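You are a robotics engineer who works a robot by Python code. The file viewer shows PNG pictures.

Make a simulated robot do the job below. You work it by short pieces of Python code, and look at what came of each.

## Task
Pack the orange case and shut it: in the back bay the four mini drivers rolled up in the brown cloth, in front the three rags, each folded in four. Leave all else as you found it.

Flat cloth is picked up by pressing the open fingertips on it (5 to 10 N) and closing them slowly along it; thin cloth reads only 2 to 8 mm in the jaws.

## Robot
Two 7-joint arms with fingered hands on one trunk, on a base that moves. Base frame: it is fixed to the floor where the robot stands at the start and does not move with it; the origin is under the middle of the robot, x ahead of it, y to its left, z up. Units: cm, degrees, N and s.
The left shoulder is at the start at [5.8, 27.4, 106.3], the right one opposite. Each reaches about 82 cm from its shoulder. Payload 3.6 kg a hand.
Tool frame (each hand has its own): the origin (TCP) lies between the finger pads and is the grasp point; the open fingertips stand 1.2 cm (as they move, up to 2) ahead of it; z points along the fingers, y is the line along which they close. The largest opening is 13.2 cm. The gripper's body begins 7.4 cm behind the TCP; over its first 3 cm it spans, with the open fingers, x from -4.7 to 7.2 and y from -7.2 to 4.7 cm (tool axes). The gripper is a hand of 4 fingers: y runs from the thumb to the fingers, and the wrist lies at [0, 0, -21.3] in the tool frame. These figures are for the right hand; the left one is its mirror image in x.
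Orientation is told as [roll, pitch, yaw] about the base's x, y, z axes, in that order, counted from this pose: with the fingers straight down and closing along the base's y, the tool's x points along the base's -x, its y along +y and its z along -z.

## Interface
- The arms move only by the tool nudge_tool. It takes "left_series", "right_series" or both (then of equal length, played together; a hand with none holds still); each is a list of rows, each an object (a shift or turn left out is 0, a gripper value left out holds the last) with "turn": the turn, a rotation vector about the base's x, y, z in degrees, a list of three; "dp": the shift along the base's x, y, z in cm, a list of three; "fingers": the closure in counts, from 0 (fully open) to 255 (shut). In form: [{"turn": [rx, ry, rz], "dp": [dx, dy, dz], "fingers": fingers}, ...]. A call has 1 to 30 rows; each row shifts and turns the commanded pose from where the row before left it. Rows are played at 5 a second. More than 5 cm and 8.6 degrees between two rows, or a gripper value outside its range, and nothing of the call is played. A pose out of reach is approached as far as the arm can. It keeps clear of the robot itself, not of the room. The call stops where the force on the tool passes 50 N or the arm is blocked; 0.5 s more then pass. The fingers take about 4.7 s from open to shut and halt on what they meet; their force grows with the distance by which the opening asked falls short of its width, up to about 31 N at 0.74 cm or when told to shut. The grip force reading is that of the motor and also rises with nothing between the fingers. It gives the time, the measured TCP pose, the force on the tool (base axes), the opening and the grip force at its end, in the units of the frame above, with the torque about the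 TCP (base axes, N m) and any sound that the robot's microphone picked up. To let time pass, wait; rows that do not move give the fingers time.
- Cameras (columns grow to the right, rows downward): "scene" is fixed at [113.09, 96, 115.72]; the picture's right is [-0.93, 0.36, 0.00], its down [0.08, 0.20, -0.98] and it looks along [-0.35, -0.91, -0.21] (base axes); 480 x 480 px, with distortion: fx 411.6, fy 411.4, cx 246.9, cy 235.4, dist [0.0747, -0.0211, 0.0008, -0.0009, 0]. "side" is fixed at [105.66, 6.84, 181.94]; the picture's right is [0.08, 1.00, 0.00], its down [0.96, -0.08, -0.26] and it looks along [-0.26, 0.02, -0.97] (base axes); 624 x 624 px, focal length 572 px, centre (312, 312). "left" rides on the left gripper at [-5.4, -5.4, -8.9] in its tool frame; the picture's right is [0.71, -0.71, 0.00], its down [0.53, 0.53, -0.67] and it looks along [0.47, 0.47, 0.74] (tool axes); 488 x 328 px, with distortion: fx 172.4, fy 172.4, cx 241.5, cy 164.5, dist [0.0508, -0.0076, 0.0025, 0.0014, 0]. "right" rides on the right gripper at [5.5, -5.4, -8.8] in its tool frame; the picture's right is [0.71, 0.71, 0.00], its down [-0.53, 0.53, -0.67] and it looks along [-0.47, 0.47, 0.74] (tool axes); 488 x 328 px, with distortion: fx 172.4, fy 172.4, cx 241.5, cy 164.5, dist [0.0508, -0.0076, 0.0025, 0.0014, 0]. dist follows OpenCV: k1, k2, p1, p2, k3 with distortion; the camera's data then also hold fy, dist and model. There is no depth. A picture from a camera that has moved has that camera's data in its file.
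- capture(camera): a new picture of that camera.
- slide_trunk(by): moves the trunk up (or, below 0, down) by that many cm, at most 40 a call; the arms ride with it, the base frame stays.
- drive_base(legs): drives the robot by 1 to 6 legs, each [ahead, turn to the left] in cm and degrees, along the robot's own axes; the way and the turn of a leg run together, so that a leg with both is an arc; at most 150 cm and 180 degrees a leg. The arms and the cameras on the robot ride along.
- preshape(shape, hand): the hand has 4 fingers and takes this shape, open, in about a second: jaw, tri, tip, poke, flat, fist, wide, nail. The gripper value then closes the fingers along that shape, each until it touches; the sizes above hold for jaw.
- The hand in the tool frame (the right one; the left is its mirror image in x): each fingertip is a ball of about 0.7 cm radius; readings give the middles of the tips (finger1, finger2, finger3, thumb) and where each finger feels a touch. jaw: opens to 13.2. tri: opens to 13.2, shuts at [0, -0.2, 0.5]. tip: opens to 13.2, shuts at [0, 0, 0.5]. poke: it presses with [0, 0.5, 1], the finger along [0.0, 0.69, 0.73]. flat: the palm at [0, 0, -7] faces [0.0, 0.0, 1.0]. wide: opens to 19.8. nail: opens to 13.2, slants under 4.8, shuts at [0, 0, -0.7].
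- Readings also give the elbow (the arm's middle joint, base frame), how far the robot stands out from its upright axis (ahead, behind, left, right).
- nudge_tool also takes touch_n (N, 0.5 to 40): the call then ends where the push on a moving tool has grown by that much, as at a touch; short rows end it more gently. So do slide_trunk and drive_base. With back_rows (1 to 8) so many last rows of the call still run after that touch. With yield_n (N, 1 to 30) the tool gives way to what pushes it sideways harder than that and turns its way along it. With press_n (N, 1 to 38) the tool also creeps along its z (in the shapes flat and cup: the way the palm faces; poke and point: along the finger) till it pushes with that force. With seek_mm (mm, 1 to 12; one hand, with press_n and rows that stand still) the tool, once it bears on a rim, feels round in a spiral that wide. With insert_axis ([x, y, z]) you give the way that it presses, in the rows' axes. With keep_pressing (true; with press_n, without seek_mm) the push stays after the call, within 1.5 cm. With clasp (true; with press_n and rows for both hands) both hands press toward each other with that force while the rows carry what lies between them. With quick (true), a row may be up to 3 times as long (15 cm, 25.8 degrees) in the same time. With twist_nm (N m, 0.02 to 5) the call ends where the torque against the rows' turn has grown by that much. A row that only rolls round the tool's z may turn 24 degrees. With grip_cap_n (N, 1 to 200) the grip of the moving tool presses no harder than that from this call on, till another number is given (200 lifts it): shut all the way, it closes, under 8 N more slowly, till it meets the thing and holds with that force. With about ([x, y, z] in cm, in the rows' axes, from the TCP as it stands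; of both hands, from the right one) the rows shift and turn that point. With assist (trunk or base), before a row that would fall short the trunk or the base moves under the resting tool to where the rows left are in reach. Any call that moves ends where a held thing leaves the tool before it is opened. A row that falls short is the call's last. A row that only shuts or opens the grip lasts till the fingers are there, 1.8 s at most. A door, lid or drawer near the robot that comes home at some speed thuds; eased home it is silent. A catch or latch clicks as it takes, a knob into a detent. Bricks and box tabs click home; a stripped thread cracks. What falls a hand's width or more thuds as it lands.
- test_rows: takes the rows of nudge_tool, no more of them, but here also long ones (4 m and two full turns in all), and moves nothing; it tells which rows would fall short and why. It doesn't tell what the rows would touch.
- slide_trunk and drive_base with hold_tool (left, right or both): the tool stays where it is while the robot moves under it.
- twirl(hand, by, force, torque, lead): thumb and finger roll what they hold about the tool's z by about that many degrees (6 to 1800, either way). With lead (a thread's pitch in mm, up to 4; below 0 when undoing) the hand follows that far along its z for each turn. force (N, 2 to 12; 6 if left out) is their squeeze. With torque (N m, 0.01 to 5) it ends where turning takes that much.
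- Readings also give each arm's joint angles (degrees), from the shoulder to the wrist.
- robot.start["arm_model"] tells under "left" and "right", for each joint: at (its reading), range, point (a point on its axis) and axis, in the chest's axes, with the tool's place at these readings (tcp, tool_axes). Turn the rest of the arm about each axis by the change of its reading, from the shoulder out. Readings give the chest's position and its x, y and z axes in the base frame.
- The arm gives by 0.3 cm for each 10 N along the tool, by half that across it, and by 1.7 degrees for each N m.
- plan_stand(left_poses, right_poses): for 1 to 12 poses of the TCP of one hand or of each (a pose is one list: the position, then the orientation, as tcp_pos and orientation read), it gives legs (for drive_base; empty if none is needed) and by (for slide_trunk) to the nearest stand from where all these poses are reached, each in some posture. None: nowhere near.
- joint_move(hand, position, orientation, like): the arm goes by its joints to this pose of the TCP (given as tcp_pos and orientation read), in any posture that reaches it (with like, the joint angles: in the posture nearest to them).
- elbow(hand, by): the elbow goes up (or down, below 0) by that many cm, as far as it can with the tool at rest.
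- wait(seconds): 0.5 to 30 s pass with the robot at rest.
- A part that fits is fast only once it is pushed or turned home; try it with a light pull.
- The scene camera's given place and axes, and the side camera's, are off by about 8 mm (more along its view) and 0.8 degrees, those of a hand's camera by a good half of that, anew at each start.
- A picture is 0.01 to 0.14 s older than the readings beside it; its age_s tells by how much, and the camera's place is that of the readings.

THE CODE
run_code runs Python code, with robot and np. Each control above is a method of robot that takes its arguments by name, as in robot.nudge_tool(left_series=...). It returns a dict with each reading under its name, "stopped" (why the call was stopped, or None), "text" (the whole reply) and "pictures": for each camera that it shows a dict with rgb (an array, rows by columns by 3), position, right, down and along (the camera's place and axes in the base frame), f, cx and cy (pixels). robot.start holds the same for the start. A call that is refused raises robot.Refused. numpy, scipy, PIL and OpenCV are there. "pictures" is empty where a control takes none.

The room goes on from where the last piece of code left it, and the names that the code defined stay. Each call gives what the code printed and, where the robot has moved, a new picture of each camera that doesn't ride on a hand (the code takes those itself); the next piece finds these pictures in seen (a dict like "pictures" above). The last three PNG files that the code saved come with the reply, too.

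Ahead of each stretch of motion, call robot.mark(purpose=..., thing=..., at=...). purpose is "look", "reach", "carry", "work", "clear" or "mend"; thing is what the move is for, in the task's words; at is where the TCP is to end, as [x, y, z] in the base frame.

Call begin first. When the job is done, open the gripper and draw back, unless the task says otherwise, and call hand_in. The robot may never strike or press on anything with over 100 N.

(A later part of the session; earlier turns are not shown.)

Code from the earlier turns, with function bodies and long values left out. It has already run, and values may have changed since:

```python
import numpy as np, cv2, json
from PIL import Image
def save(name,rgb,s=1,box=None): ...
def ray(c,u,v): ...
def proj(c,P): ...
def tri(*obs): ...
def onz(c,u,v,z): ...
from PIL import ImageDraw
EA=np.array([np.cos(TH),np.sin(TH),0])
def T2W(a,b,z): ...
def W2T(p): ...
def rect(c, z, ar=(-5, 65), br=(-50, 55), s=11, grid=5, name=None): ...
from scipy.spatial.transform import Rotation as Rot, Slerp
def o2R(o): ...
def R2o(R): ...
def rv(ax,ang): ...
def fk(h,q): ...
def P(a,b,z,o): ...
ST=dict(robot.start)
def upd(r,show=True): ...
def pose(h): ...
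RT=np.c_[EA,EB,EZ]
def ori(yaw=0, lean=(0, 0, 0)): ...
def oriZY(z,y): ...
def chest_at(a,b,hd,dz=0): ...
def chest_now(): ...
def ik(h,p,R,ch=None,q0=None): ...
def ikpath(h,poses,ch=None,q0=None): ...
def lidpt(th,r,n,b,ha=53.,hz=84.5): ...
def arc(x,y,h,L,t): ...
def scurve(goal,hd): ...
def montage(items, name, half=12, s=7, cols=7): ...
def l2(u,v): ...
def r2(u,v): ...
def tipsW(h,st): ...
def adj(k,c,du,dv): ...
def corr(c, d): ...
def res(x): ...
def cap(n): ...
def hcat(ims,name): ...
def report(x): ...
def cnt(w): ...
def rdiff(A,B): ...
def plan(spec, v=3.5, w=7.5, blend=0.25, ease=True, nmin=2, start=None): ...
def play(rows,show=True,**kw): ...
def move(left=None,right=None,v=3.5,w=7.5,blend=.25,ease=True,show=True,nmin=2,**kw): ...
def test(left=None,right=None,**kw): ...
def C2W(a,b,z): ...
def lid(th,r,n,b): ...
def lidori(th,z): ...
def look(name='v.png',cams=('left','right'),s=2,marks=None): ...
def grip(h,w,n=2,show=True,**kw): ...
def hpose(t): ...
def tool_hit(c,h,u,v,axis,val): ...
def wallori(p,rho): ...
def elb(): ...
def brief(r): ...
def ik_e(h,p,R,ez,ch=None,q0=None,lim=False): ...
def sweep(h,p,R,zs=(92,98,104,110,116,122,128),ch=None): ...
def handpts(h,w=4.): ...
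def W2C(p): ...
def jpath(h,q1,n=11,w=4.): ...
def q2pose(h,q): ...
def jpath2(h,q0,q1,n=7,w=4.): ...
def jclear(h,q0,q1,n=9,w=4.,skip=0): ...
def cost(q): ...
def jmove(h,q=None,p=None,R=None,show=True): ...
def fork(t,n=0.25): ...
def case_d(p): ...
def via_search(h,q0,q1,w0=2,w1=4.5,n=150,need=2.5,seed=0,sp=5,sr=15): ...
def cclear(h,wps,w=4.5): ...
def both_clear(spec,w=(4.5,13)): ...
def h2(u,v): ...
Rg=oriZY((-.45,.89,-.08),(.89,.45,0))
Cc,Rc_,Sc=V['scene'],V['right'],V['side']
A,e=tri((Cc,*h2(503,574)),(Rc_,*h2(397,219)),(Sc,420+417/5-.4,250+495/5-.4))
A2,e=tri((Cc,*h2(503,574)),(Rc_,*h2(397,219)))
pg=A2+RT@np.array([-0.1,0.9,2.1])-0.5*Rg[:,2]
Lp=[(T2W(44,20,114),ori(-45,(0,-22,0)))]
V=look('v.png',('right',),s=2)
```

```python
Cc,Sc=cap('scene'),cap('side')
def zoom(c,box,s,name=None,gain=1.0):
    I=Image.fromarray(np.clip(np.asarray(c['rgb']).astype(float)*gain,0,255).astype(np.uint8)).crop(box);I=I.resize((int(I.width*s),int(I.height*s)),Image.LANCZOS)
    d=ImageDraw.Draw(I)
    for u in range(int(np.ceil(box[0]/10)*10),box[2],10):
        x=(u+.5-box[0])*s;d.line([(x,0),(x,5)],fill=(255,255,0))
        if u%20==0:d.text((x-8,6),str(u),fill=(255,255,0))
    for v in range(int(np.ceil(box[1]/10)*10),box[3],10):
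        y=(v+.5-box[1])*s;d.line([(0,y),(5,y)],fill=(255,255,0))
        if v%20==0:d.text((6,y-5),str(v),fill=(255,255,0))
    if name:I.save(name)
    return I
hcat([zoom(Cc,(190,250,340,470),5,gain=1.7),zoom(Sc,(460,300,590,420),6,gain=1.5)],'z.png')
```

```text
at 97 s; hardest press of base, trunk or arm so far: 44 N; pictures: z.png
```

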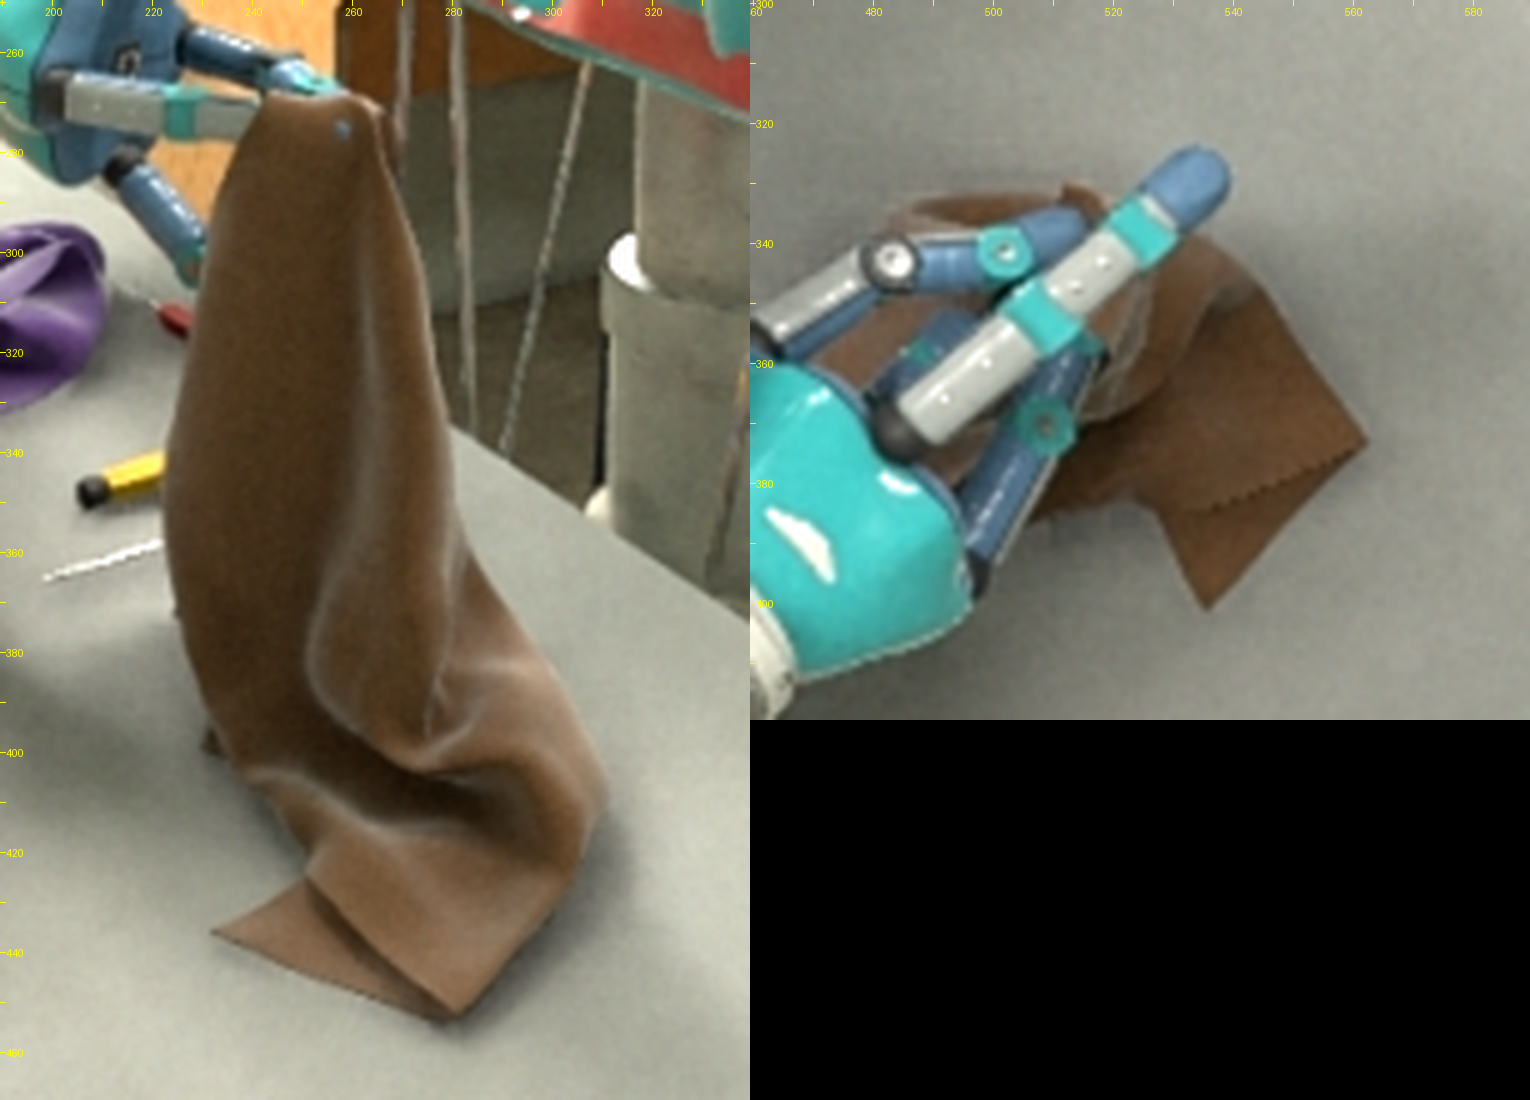

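```python
def W2B(p):
    x,y,h=ST['robot x, y, heading'];return rv([0,0,1],-h)@(np.array(p)-[x,y,0])
hcat([zoom(Cc,(240,220,460,460),4),zoom(Sc,(230,220,470,350),4)],'z.png')
for a in[(262,262),(278,262),(310,247),(385,250),(432,245)]:
    print(a,[W2B(onz(Sc,*a,z)).round(1) for z in(91,78)])
print(W2T([*ST['robot x, y, heading'][:2],0]))
```

```text
(262, 262) [array([ 10.6, -15.5,  91. ]), array([  5.7, -16. ,  78. ])]
(278, 262) [array([ 11. , -12.9,  91. ]), array([  6.2, -12.9,  78. ])]
(310, 247) [array([ 9.1, -7.2, 91. ]), array([ 4. , -6.4, 78. ])]
(385, 250) [array([11.5,  5.3, 91. ]), array([ 6.7,  7.8, 78. ])]
(432, 245) [array([11.7, 13.3, 91. ]), array([ 7., 17., 78.])]
[-18.22616119   4.76255689   0.        ]
at 97 s; hardest press of base, trunk or arm so far: 44 N; pictures: z.png
```

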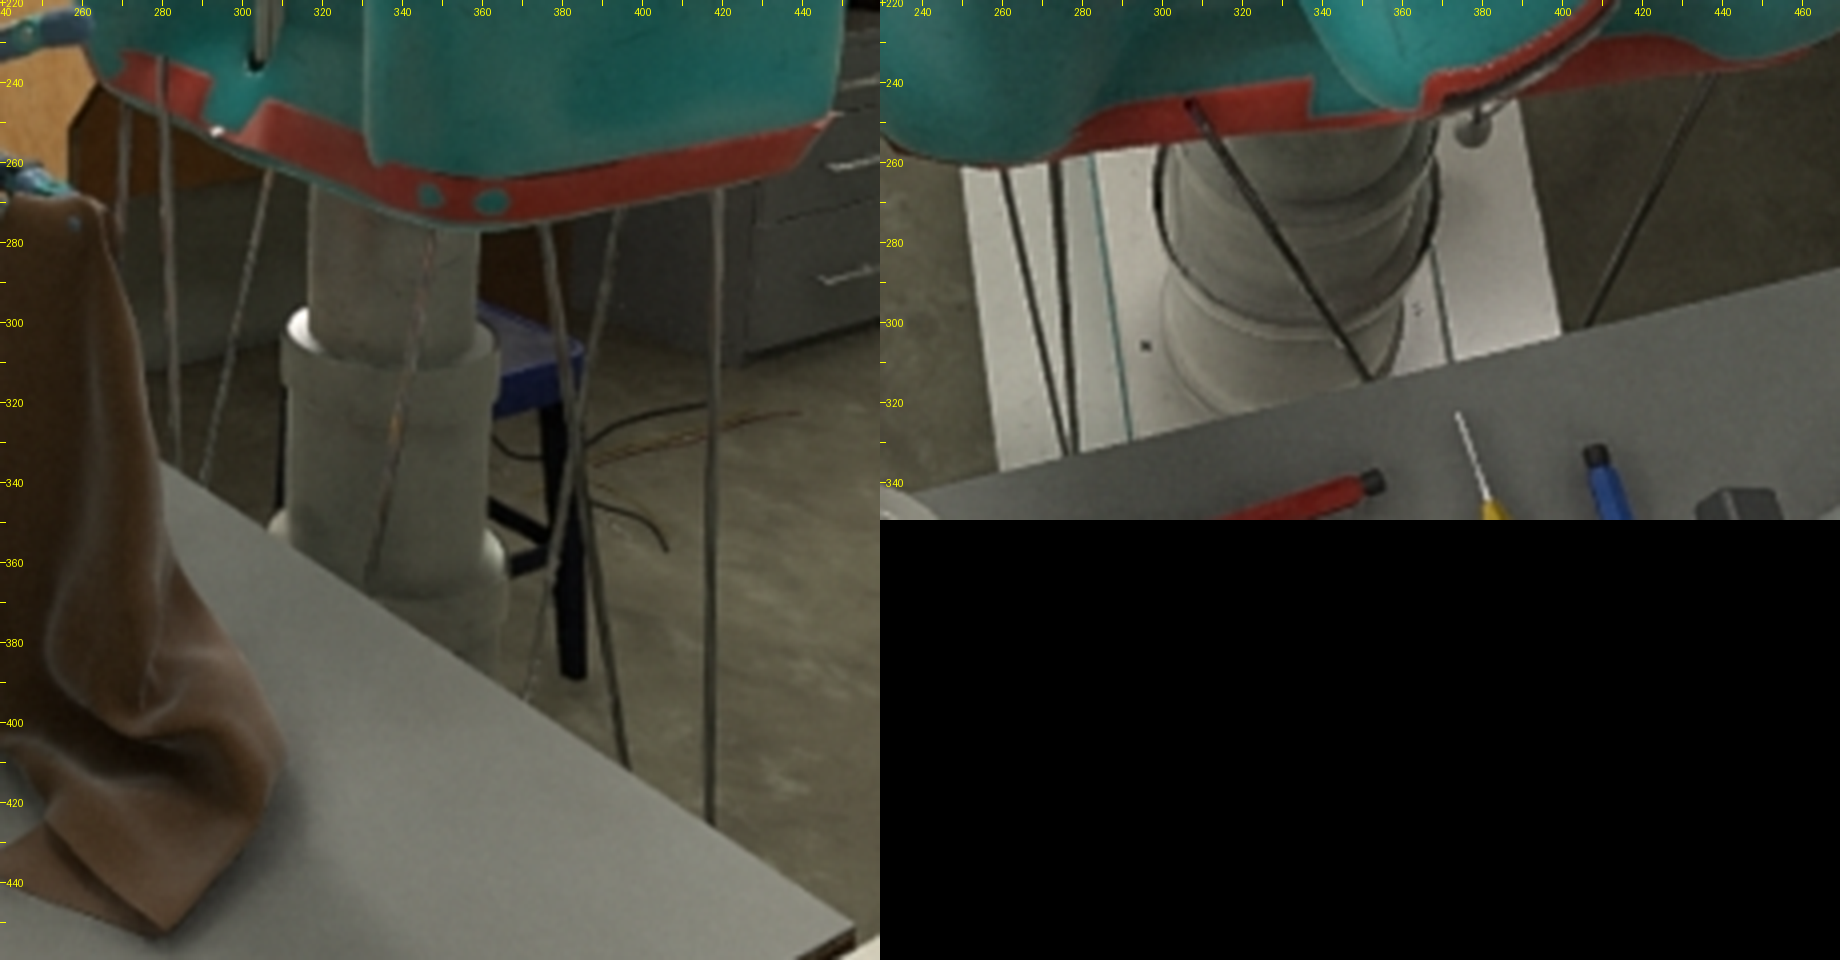

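```python
robot.mark(purpose='mend',thing='brown cloth: spread it flat again',at=T2W(20,24,114).tolist())
upd(robot.drive_base(legs=[[0,19.5]],hold_tool='right'));print(ST['robot x, y, heading'])
Rr=pose('right')[1]
zz=(-.15,.97,-.2)
Rh=oriZY(zz,(-1,0,0));Rm=oriZY((-.3,.94,-.15),(0,0,-1));print(np.round(RT.T@Rh,2),np.round(RT.T@Rm,2))
Rp=[(T2W(18,24,107),Rm),(T2W(20,24,115),Rh)]
r=test(right=Rp);ikpath('right',Rp)
```

```text
t=100.4 stopped=None
 l: T[34.91, 40.02, 113.97] o[15.6, -15.4, -18.3] F[0.1, -0.3, 0.3] open 4.09 g 0.1 q[123, 52, -110, 75, -67, 69, -89]
 r: T[14.75, 21.68, 97.0] o[-5.3, 85.4, -59.1] F[0.1, -1.3, 0.3] open 0.0 g 12.1 q[50, 27, -59, 96, 130, -36, 16]
elbows [ -0.2  46.5 134.9] [ 18.4 -25.5  97.9]
[60.69, 14.82, 23.2]
[[-0.   -0.99 -0.15]
 [-0.2  -0.15  0.97]
 [-0.98  0.03 -0.2 ]] [[ 0.95  0.05 -0.3 ]
 [ 0.3  -0.14  0.94]
 [ 0.   -0.99 -0.15]]
27 rows: right hand would fall short: row 23, 24, 25, 26 (row 23: joint 5, 7 at its end (1 is at the shoulder); short by 0.7 cm and 7.0 degrees; another posture of the arm reaches the last pose; with assist the robot looks for a place from which the rows are in reach)
right fingertips at the last pose, as now bent (base frame): [[95.1, 40.2, 107.4], [94.1, 42.1, 114.7], [94.6, 43.2, 122.3], [95.2, 42.1, 114.8]]
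r [ 18.  24. 107.] err 0.0 0.0 [ 80  38 -77 103 163 -12  99] elbow [ 24. -25. 114.]
r [ 20.  24. 115.] err 2.8 21.9 [ 69  36 -65 108 163   0 171] elbow [ 23. -26. 108.]
at 101 s; hardest press of base, trunk or arm so far: 44 N; pictures: scene, side
```

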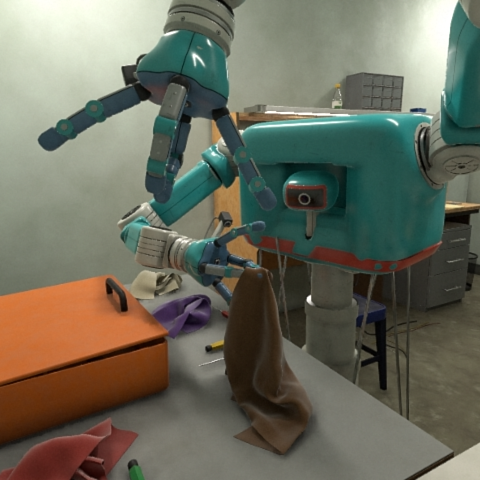

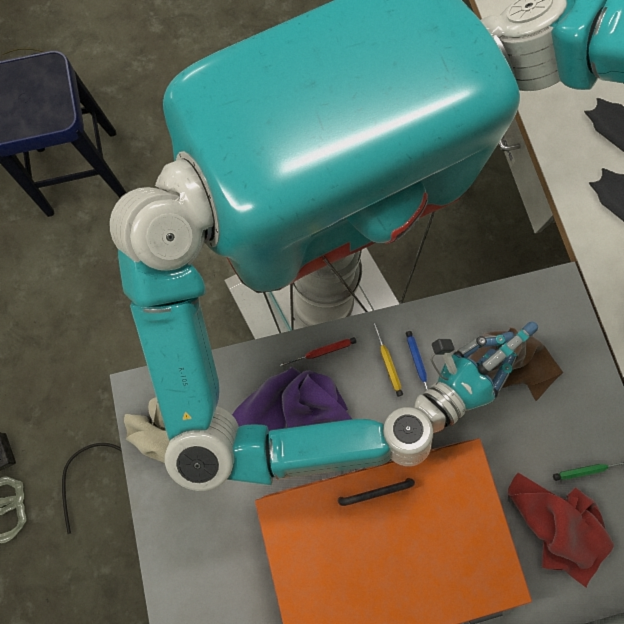

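```python
Rh=oriZY((-.1,.87,-.48),(-.4,-.5,-.8));Rm=Slerp([0,1],Rot.from_matrix([Rr,Rh]))(.5).as_matrix();print(np.round(RT.T@Rh,2))
Rp=[(T2W(17,24,106),Rm),(T2W(18,25,115),Rh)]
RL=oriZY((.35,-.8,-.5),(.92,.4,0));print(np.round(RT.T@RL,2))
Lp=[(T2W(31,46,105),Slerp([0,1],Rot.from_matrix([pose('left')[1],RL]))(.5).as_matrix(),6),(T2W(20,44,95),RL)]
ikpath('right',Rp);ikpath('left',[e[:2] for e in Lp]);both_clear({'left':Lp,'right':Rp},(6,0))
r=test(right=Rp);r=test(left=Lp)
```

```text
[[ 0.91 -0.39 -0.1 ]
 [-0.11 -0.48  0.87]
 [-0.39 -0.79 -0.48]]
[[-0.2   0.92  0.35]
 [ 0.46  0.4  -0.8 ]
 [-0.87  0.   -0.5 ]]
r [ 17.  24. 106.] err 0.0 0.0 [ 85  39 -84 111 163   3  71] elbow [ 24. -25. 116.]
r [ 18.  25. 115.] err 0.0 0.0 [ 124   40 -103  106  163   -6  164] elbow [ 19. -21. 135.]
l [ 31.  46. 105.] err 0.0 0.0 [  97   74  -96   85  -51   49 -131] elbow [ -7.  58. 126.]
l [20. 44. 95.] err 0.0 0.0 [  38   75  -42   90  -40   60 -171] elbow [-16.  61. 110.]
min hands, caseL, caseR, tableL, tableR [13.9 28.4  6.   8.6  9.5]
19 rows: every row is in reach
right fingertips at the last pose, as now bent (base frame): [[99.7, 42.7, 111.8], [92.4, 42.6, 114.0], [85.7, 42.1, 117.7], [92.8, 42.9, 115.0]]
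11 rows: every row is in reach
left fingertips at the last pose, as now bent (base frame): [[93.9, 57.8, 103.8], [94.2, 62.2, 94.7], [88.8, 65.7, 87.1], [89.7, 59.3, 94.7]]
at 102 s; hardest press of base, trunk or arm so far: 44 N; pictures: scene, side
```

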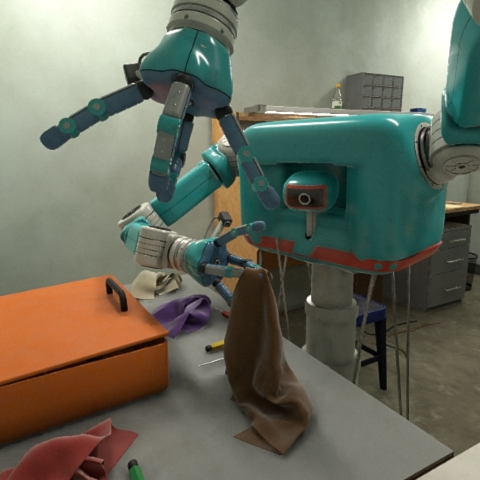

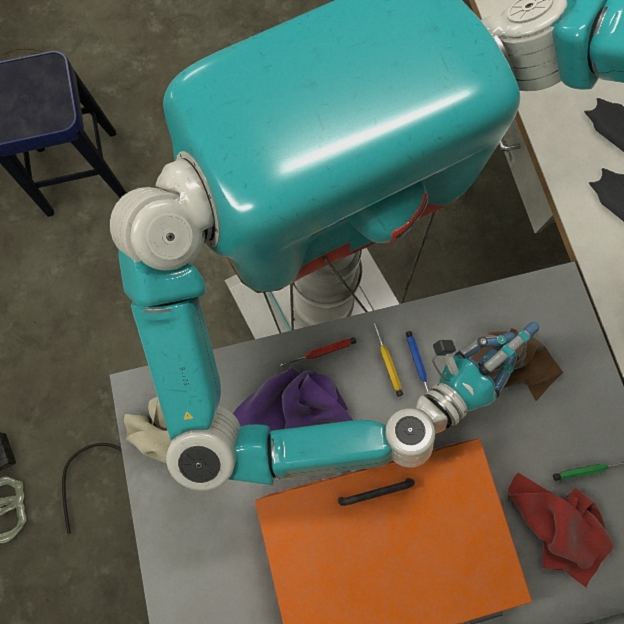

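```python
def oriZX(z,x):
    z=np.array(z,float);z/=np.linalg.norm(z);return oriZY(z,np.cross(z,np.array(x,float)))
Rh=oriZX((-.25,.55,-.8),(.88,.47,0));Rm=Slerp([0,1],Rot.from_matrix([Rr,Rh]))(.5).as_matrix()
Rp=[(T2W(17,23,105),Rm),(T2W(18,23,114),Rh)]
ikpath('right',Rp);both_clear({'right':Rp},(4,0))
r=test(right=Rp)
if 'every row' in r['text']:
    move(right=Rp,v=2.5);upd(robot.wait(seconds=1),False)
    Cc,Sc=cap('scene'),cap('side');hcat([zoom(Cc,(150,130,350,450),3.5,gain=1.6),zoom(Sc,(440,280,624,460),5,gain=1.5)],'z.png')
```

```text
r [ 17.  23. 105.] err 0.0 0.0 [106  39 -99 108 163  -7  66] elbow [ 23. -22. 126.]
r [ 18.  23. 114.] err 0.0 0.0 [ 130   32 -105   87  163  -45  127] elbow [ 16. -16. 137.]
min hands, caseL, caseR, tableL, tableR [ 9.  32.7  6.3 33.3  9.5]
16 rows: every row is in reach
right fingertips at the last pose, as now bent (base frame): [[99.1, 44.7, 113.9], [93.0, 40.2, 112.8], [86.8, 35.8, 113.4], [92.6, 40.7, 113.7]]
t=105.6 stopped=None
 l: T[34.89, 40.02, 114.02] o[15.6, -15.5, -18.3] F[-0.2, -0.4, 0.4] open 4.09 g 0.1 q[123, 52, -110, 75, -67, 69, -89]
 r: T[17.96, 22.94, 114.0] o[-37.0, 1.5, -144.3] F[-0.3, -0.4, 0.0] open 0.0 g 11.7 q[120, 34, -90, 87, 143, -51, 141]
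elbows [ -0.2  46.5 134.8] [ 19.3 -17.4 133.4]
at 108 s; hardest press of base, trunk or arm so far: 44 N; pictures: scene, side, z.png
```

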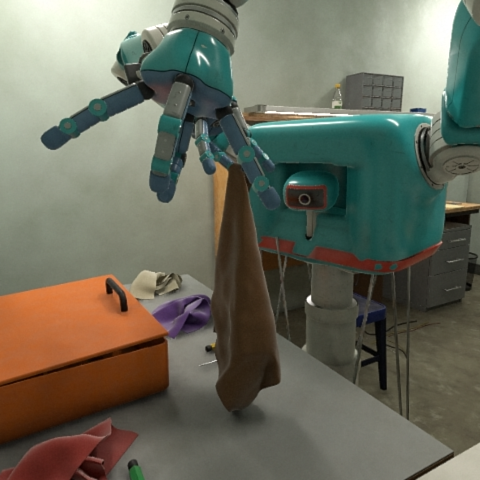

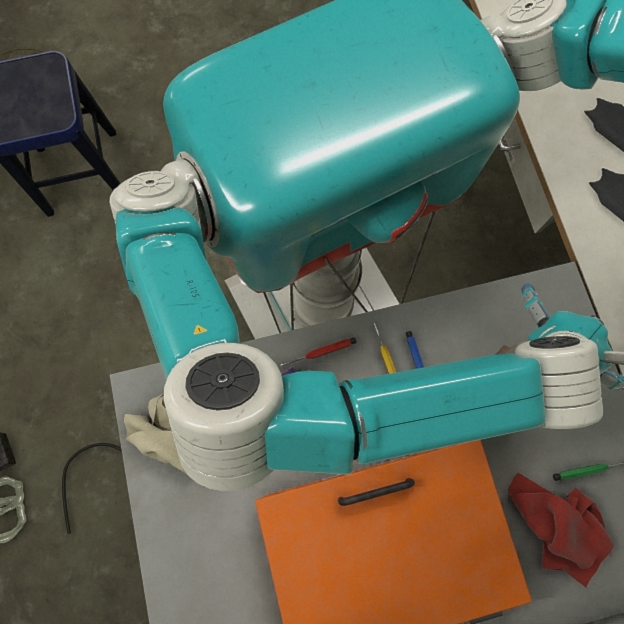

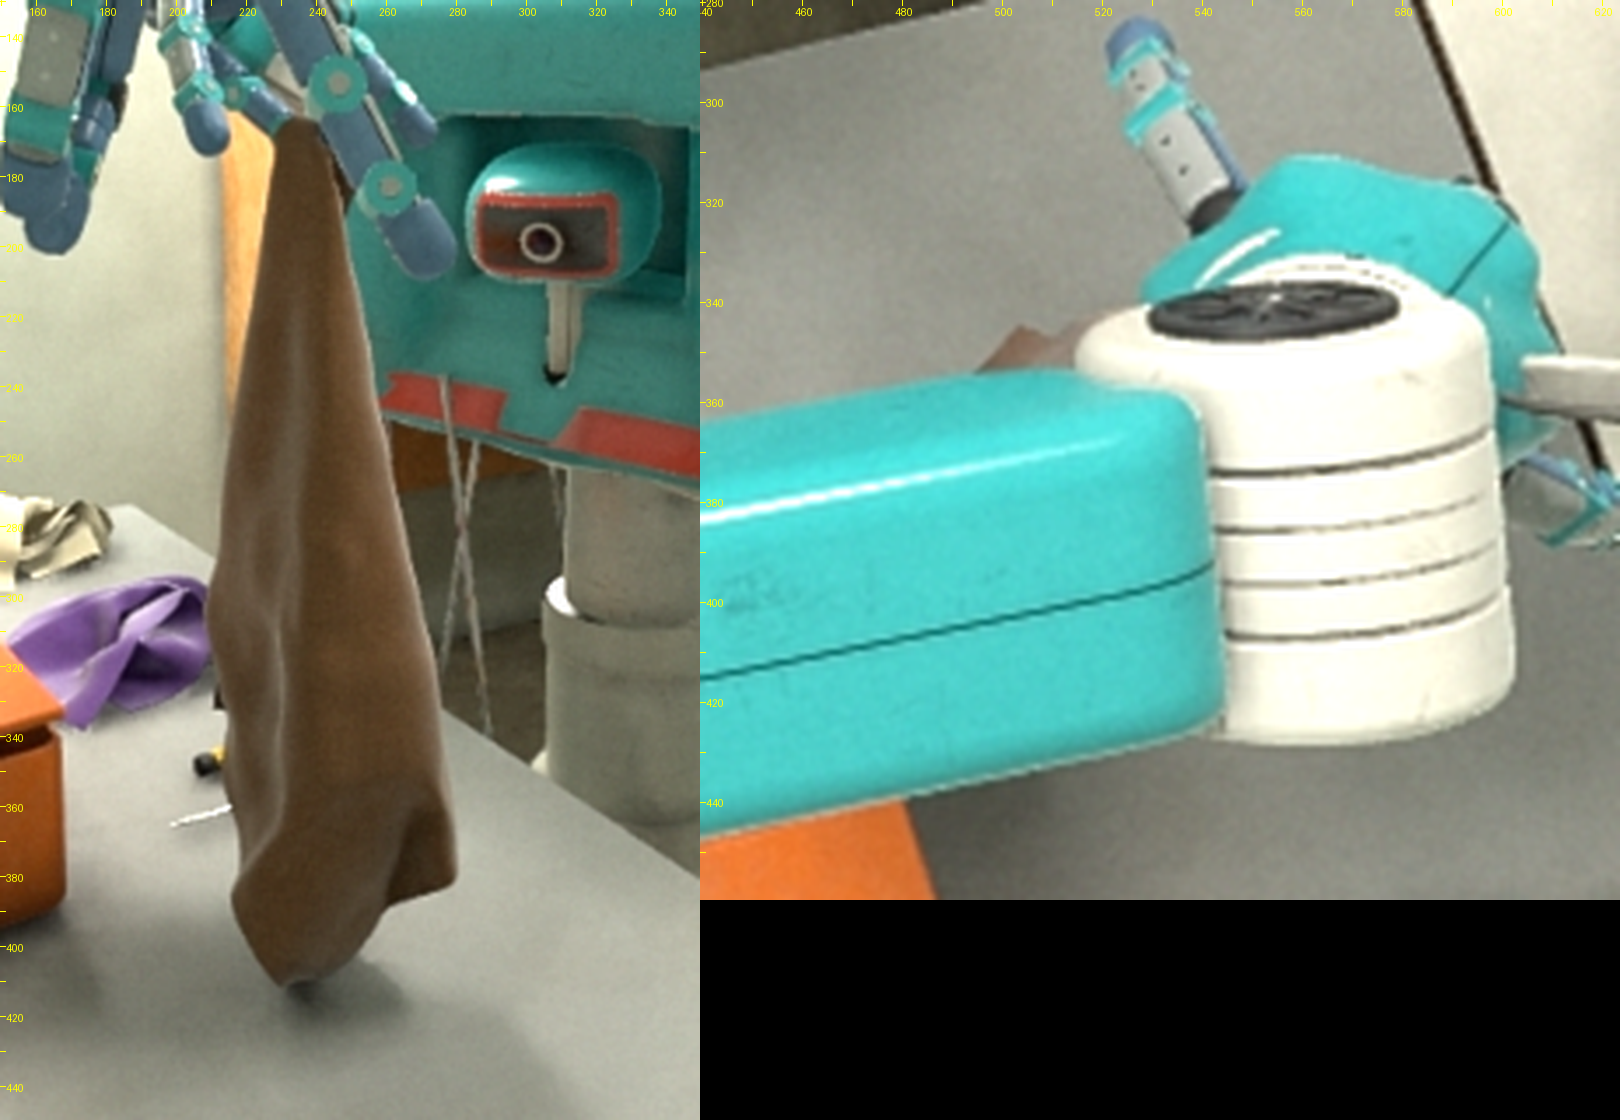

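```python
V=look('v.png',('left','right'),s=2.4)
```

```text
at 108 s; hardest press of base, trunk or arm so far: 44 N; pictures: v.png
```

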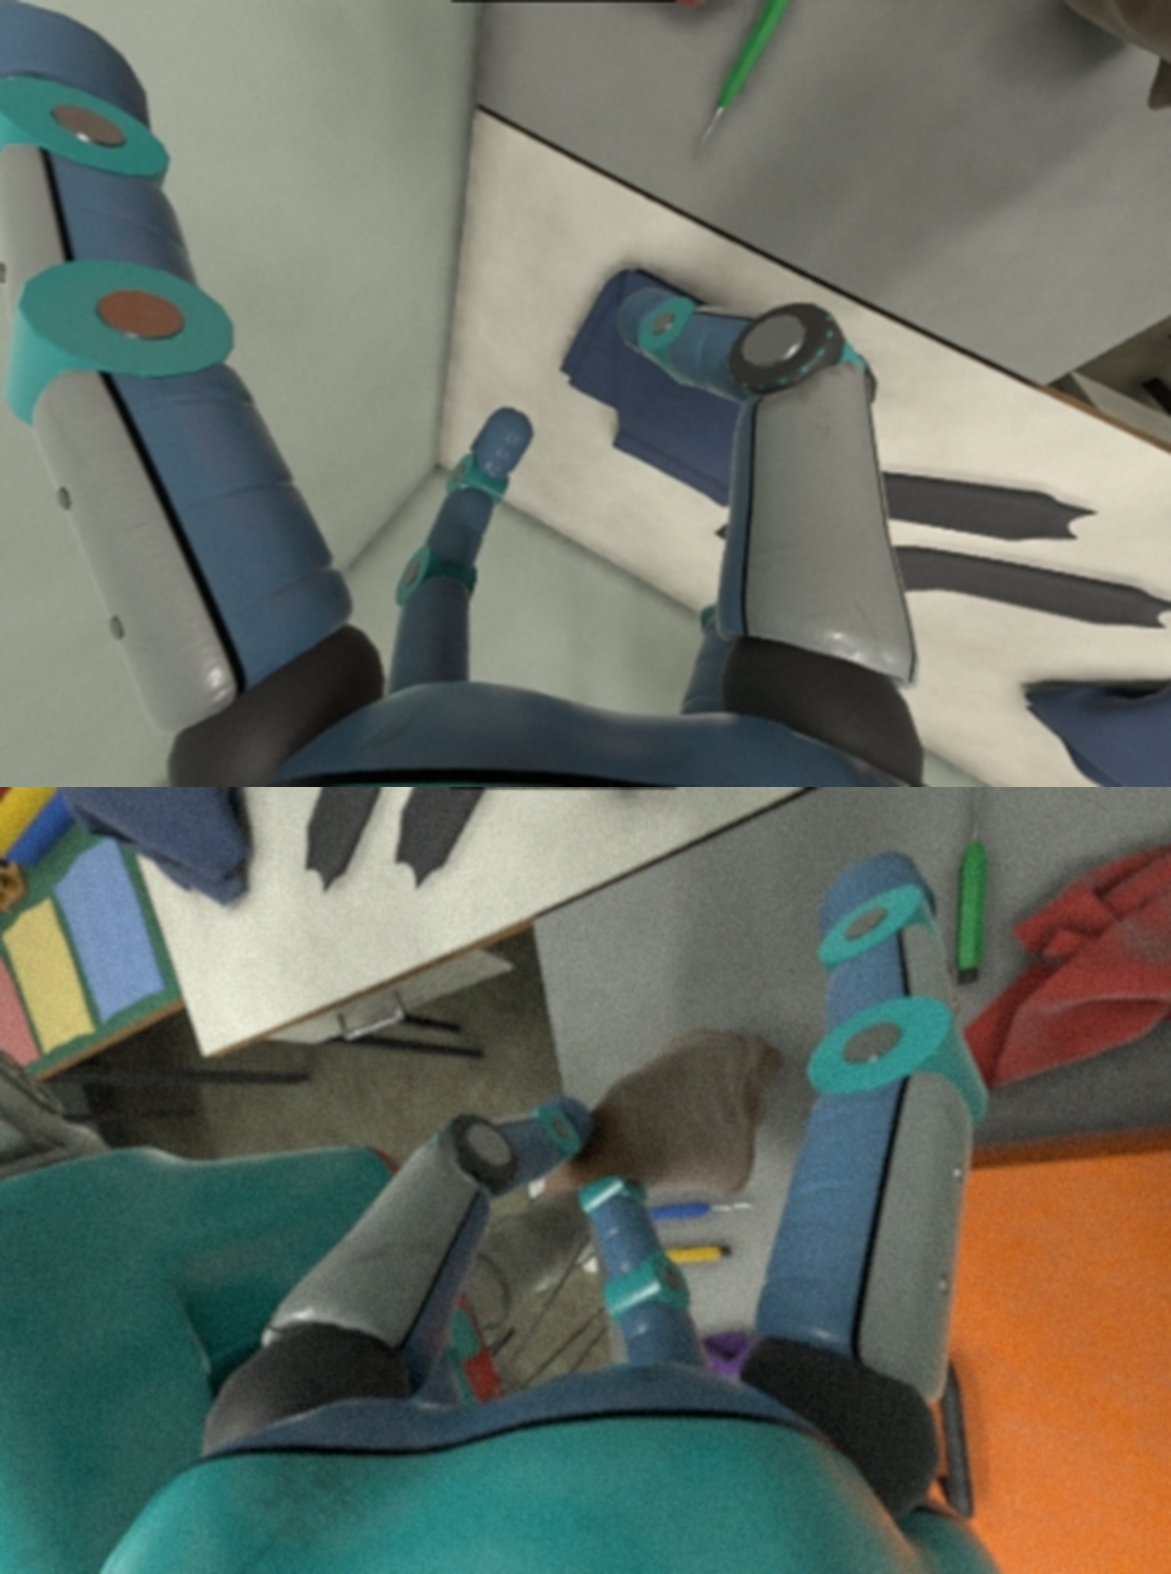

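```python
R1_=oriZX((.3,.45,-.84),(-.7,.7,0));R2_=oriZX((.05,.2,-.98),(-.7,.7,0))
Rm=Slerp([0,1],Rot.from_matrix([pose('right')[1],R1_]))(.5).as_matrix()
Rp1=[(T2W(22,26,115.5),Rm),(T2W(29,33,114.5),R1_)]
Lp1=[(T2W(27,52,110),ori(30,(0,-10,0)),5),(T2W(18,55,102),ori(90))]
both_clear({'left':Lp1,'right':Rp1},(5,0));r=test(left=Lp1,right=Rp1)
Rp2=[(T2W(25,30.5,108),R1_),(T2W(5,19.5,81.5),R2_)]
r2_=test(right=Rp1+Rp2);ikpath('right',Rp1+Rp2);ikpath('left',[e[:2] for e in Lp1])
```

```text
min hands, caseL, caseR, tableL, tableR [ 8.8 32.4 24.1 22.9 33.7]
19 rows: right hand would fall short: row 18 (row 18: the arm would meet the robot's body; short by 0.7 cm and 4.0 degrees; the last pose is in reach with the trunk moved by 5.0 cm; with assist the robot looks for a place from which the rows are in reach)
left fingertips at the last pose, as now bent (base frame): [[86.5, 81.1, 102.9], [85.3, 71.2, 101.5], [89.5, 62.2, 102.8], [90.7, 72.0, 101.5]]
right fingertips at the last pose, as now bent (base frame): [[96.1, 56.0, 114.8], [102.9, 52.6, 114.0], [108.8, 47.8, 113.5], [102.3, 51.8, 113.7]]
31 rows: every row is in reach
right fingertips at the last pose, as now bent (base frame): [[74.6, 39.0, 81.9], [81.1, 35.3, 80.6], [87.0, 30.5, 80.3], [80.6, 34.5, 80.7]]
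r [ 22.   26.  115.5] err 0.0 0.0 [125  21 -89  68 129 -67  91] elbow [ 17. -10. 134.]
r [ 29.   33.  114.5] err 0.0 0.0 [124   8 -91  50 113 -60  35] elbow [ 14.  -4. 131.]
r [ 25.   30.5 108. ] err 0.0 0.0 [124  15 -97  74 105 -48  54] elbow [ 16.  -7. 132.]
r [ 5.  19.5 81.5] err 0.0 0.0 [ 108    1 -108  102   79  -44   97] elbow [ 17.  -3. 121.]
l [ 27.  52. 110.] err 0.0 0.0 [ 120   67 -119   76  -56   72  -53] elbow [ -6.  53. 133.]
l [ 18.  55. 102.] err 0.0 0.0 [ 124   73 -136   91  -55   66    5] elbow [ -9.  55. 133.]
at 108 s; hardest press of base, trunk or arm so far: 44 N; pictures: scene, side
```

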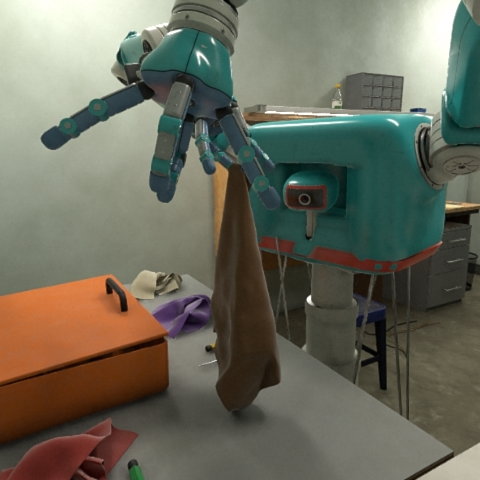

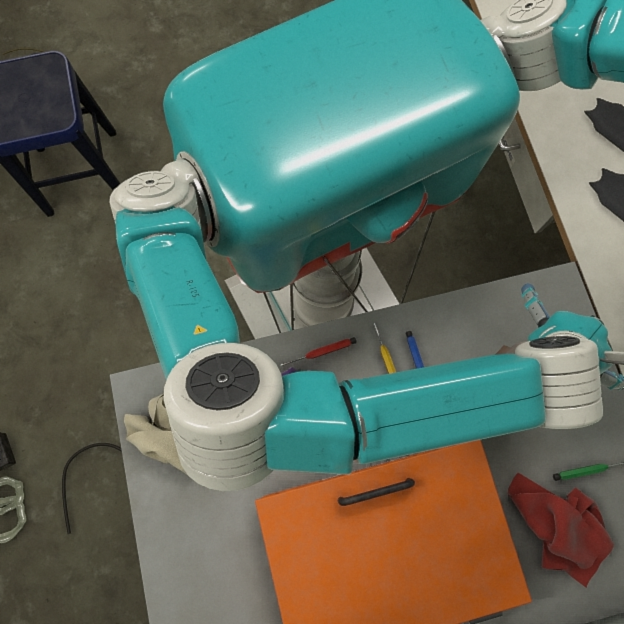

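```python
R1_=oriZX((.33,.5,-.8),(-.75,.65,0));Rm=Slerp([0,1],Rot.from_matrix([pose('right')[1],R1_]))(.5).as_matrix()
Rp1=[(T2W(22,26,116.5),Rm),(T2W(28,31.5,116),R1_)]
r=test(left=Lp1,right=Rp1)
if 'every row' in r['text']:
    robot.mark(purpose='mend',thing='brown cloth: spread it flat again',at=T2W(5,19.5,81.5).tolist())
    move(left=Lp1,right=Rp1,v=2.5)
    V=look('v.png',('left','right'),s=2)
    Cc,Sc=cap('scene'),cap('side');hcat([zoom(Cc,(80,130,300,480),3.2,gain=1.6),zoom(Sc,(440,320,624,520),5,gain=1.5)],'z.png')
```

```text
19 rows: every row is in reach
left fingertips at the last pose, as now bent (base frame): [[86.6, 81.1, 102.9], [85.4, 71.2, 101.5], [89.6, 62.3, 102.8], [90.7, 72.1, 101.5]]
right fingertips at the last pose, as now bent (base frame): [[95.1, 54.0, 116.1], [102.1, 51.0, 115.6], [108.4, 46.6, 115.2], [101.7, 50.2, 115.2]]
t=112.0 stopped=None
 l: T[17.94, 55.05, 102.02] o[0.2, 0.0, 99.1] F[0.2, -0.2, 0.1] open 5.06 g 0.0 q[118, 77, -125, 91, -61, 72, 8]
 r: T[28.03, 31.56, 116.01] o[36.7, 3.4, -28.9] F[-0.1, -0.1, -0.4] open 0.0 g 12.3 q[123, 15, -87, 63, 104, -57, 41]
elbows [ -9.9  56.4 131.3] [ 16.1  -7.6 132.1]
at 115 s; hardest press of base, trunk or arm so far: 44 N; pictures: scene, side, v.png, z.png
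```

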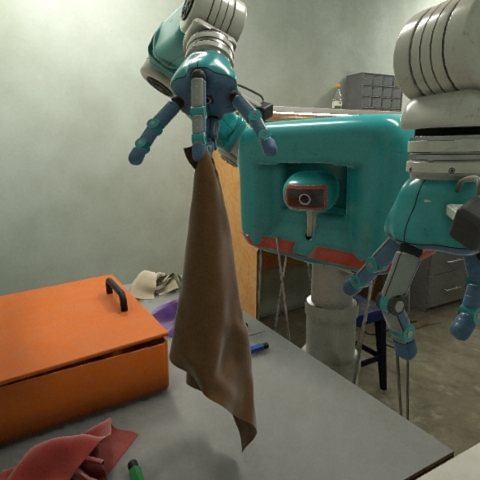

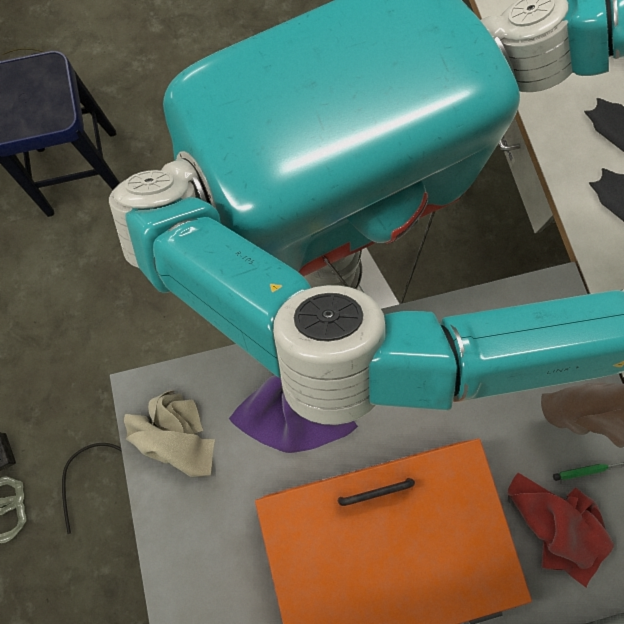

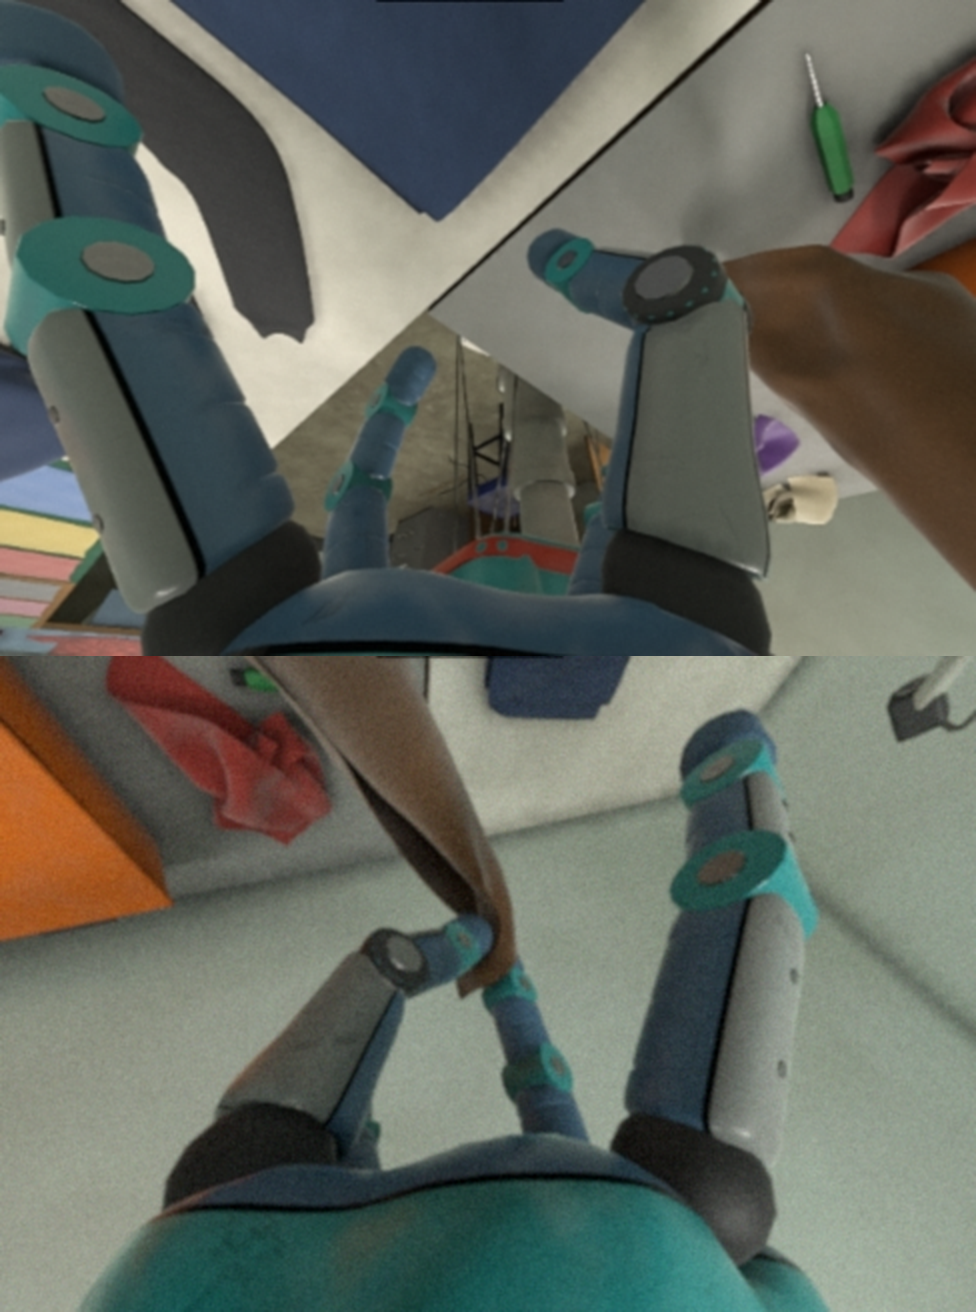

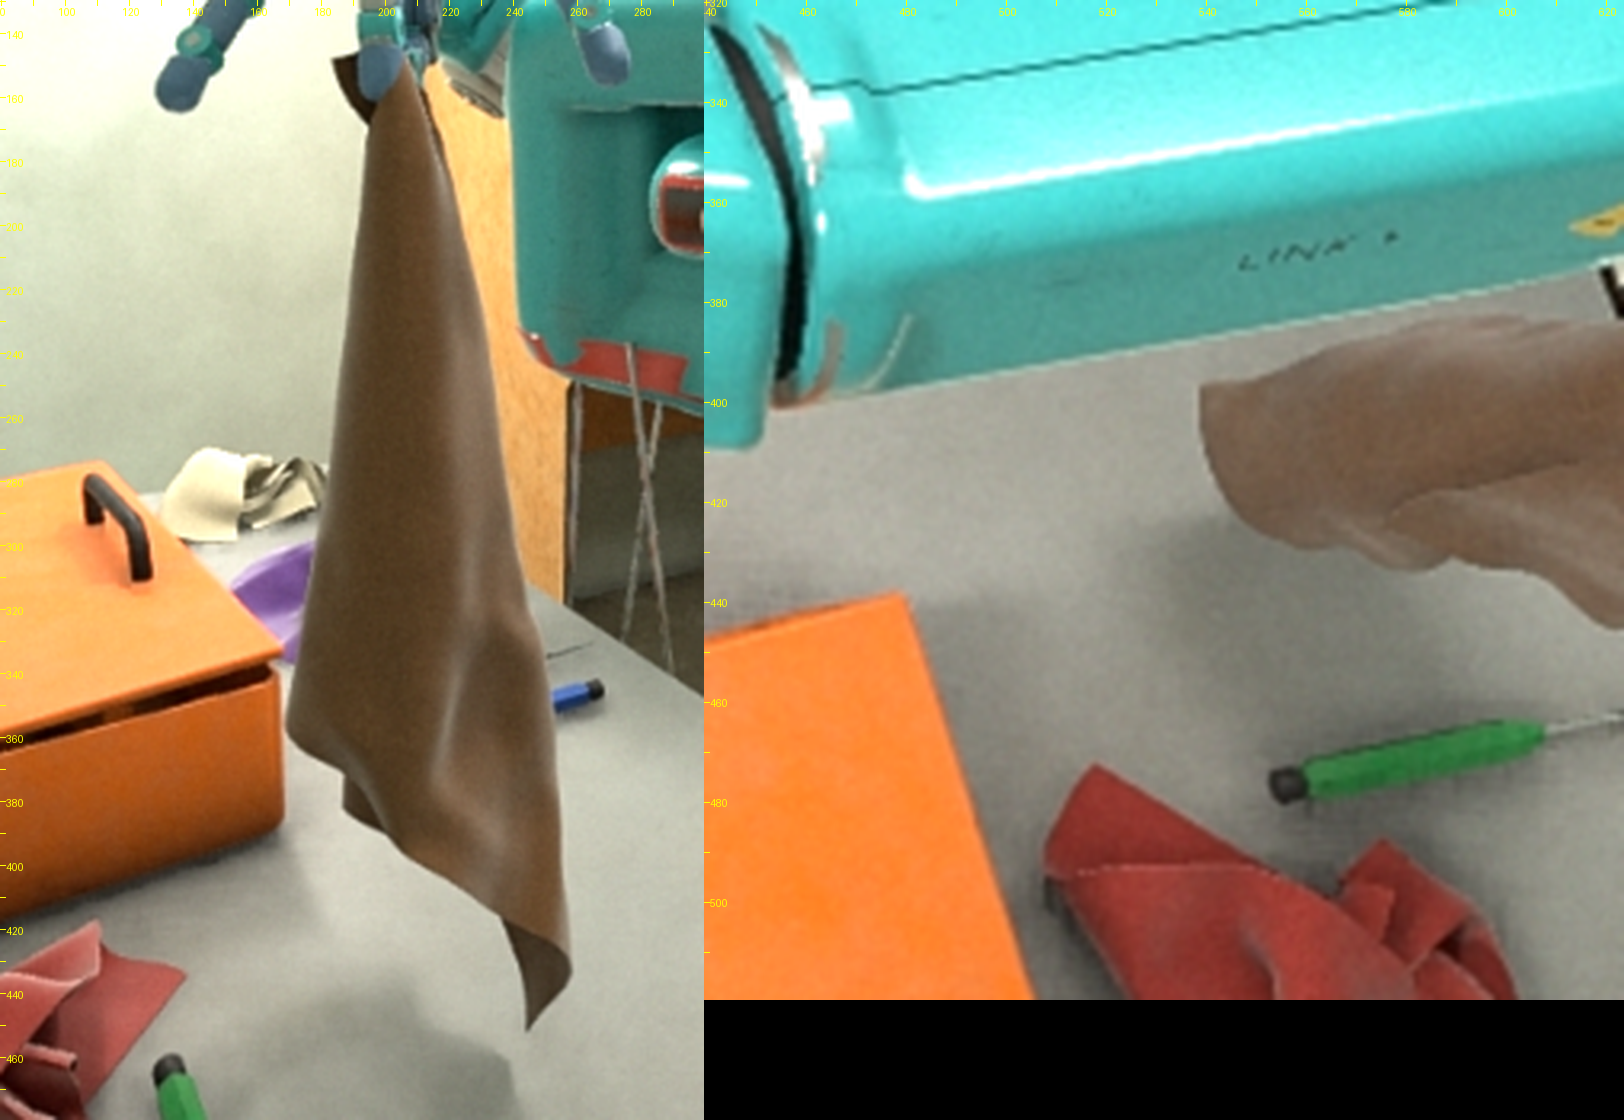

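```python
R3_=oriZX((.33,.48,-.81),(-.75,-.55,0));R4_=oriZX((.1,.2,-.97),(-.75,-.6,0))
Rp=[(T2W(28.5,32,115.5),R3_)]
r=test(right=Rp+[(T2W(25,30.5,108),R3_),(T2W(5,20,81.5),R4_)])
move(right=Rp,w=6.5)
Cc,Sc=cap('scene'),cap('side');hcat([zoom(Cc,(80,130,300,480),3.2,gain=1.6),zoom(Sc,(440,320,624,520),5,gain=1.5)],'z.png')
```

```text
24 rows: every row is in reach
right fingertips at the last pose, as now bent (base frame): [[75.6, 29.7, 79.6], [80.3, 35.7, 80.6], [85.9, 40.5, 82.7], [81.0, 34.9, 80.8]]
t=118.8 stopped=None
 l: T[17.95, 55.05, 102.05] o[0.2, 0.0, 98.9] F[0.0, -0.3, 0.1] open 5.06 g 0.0 q[118, 77, -125, 91, -61, 72, 8]
 r: T[28.45, 31.97, 115.56] o[15.9, -32.5, 36.4] F[-0.1, -0.2, -0.2] open 0.0 g 11.7 q[120, 13, -82, 60, 99, -62, -32]
elbows [ -9.9  56.4 131.4] [ 16.4  -6.8 130.5]
at 119 s; hardest press of base, trunk or arm so far: 44 N; pictures: scene, side, z.png
```

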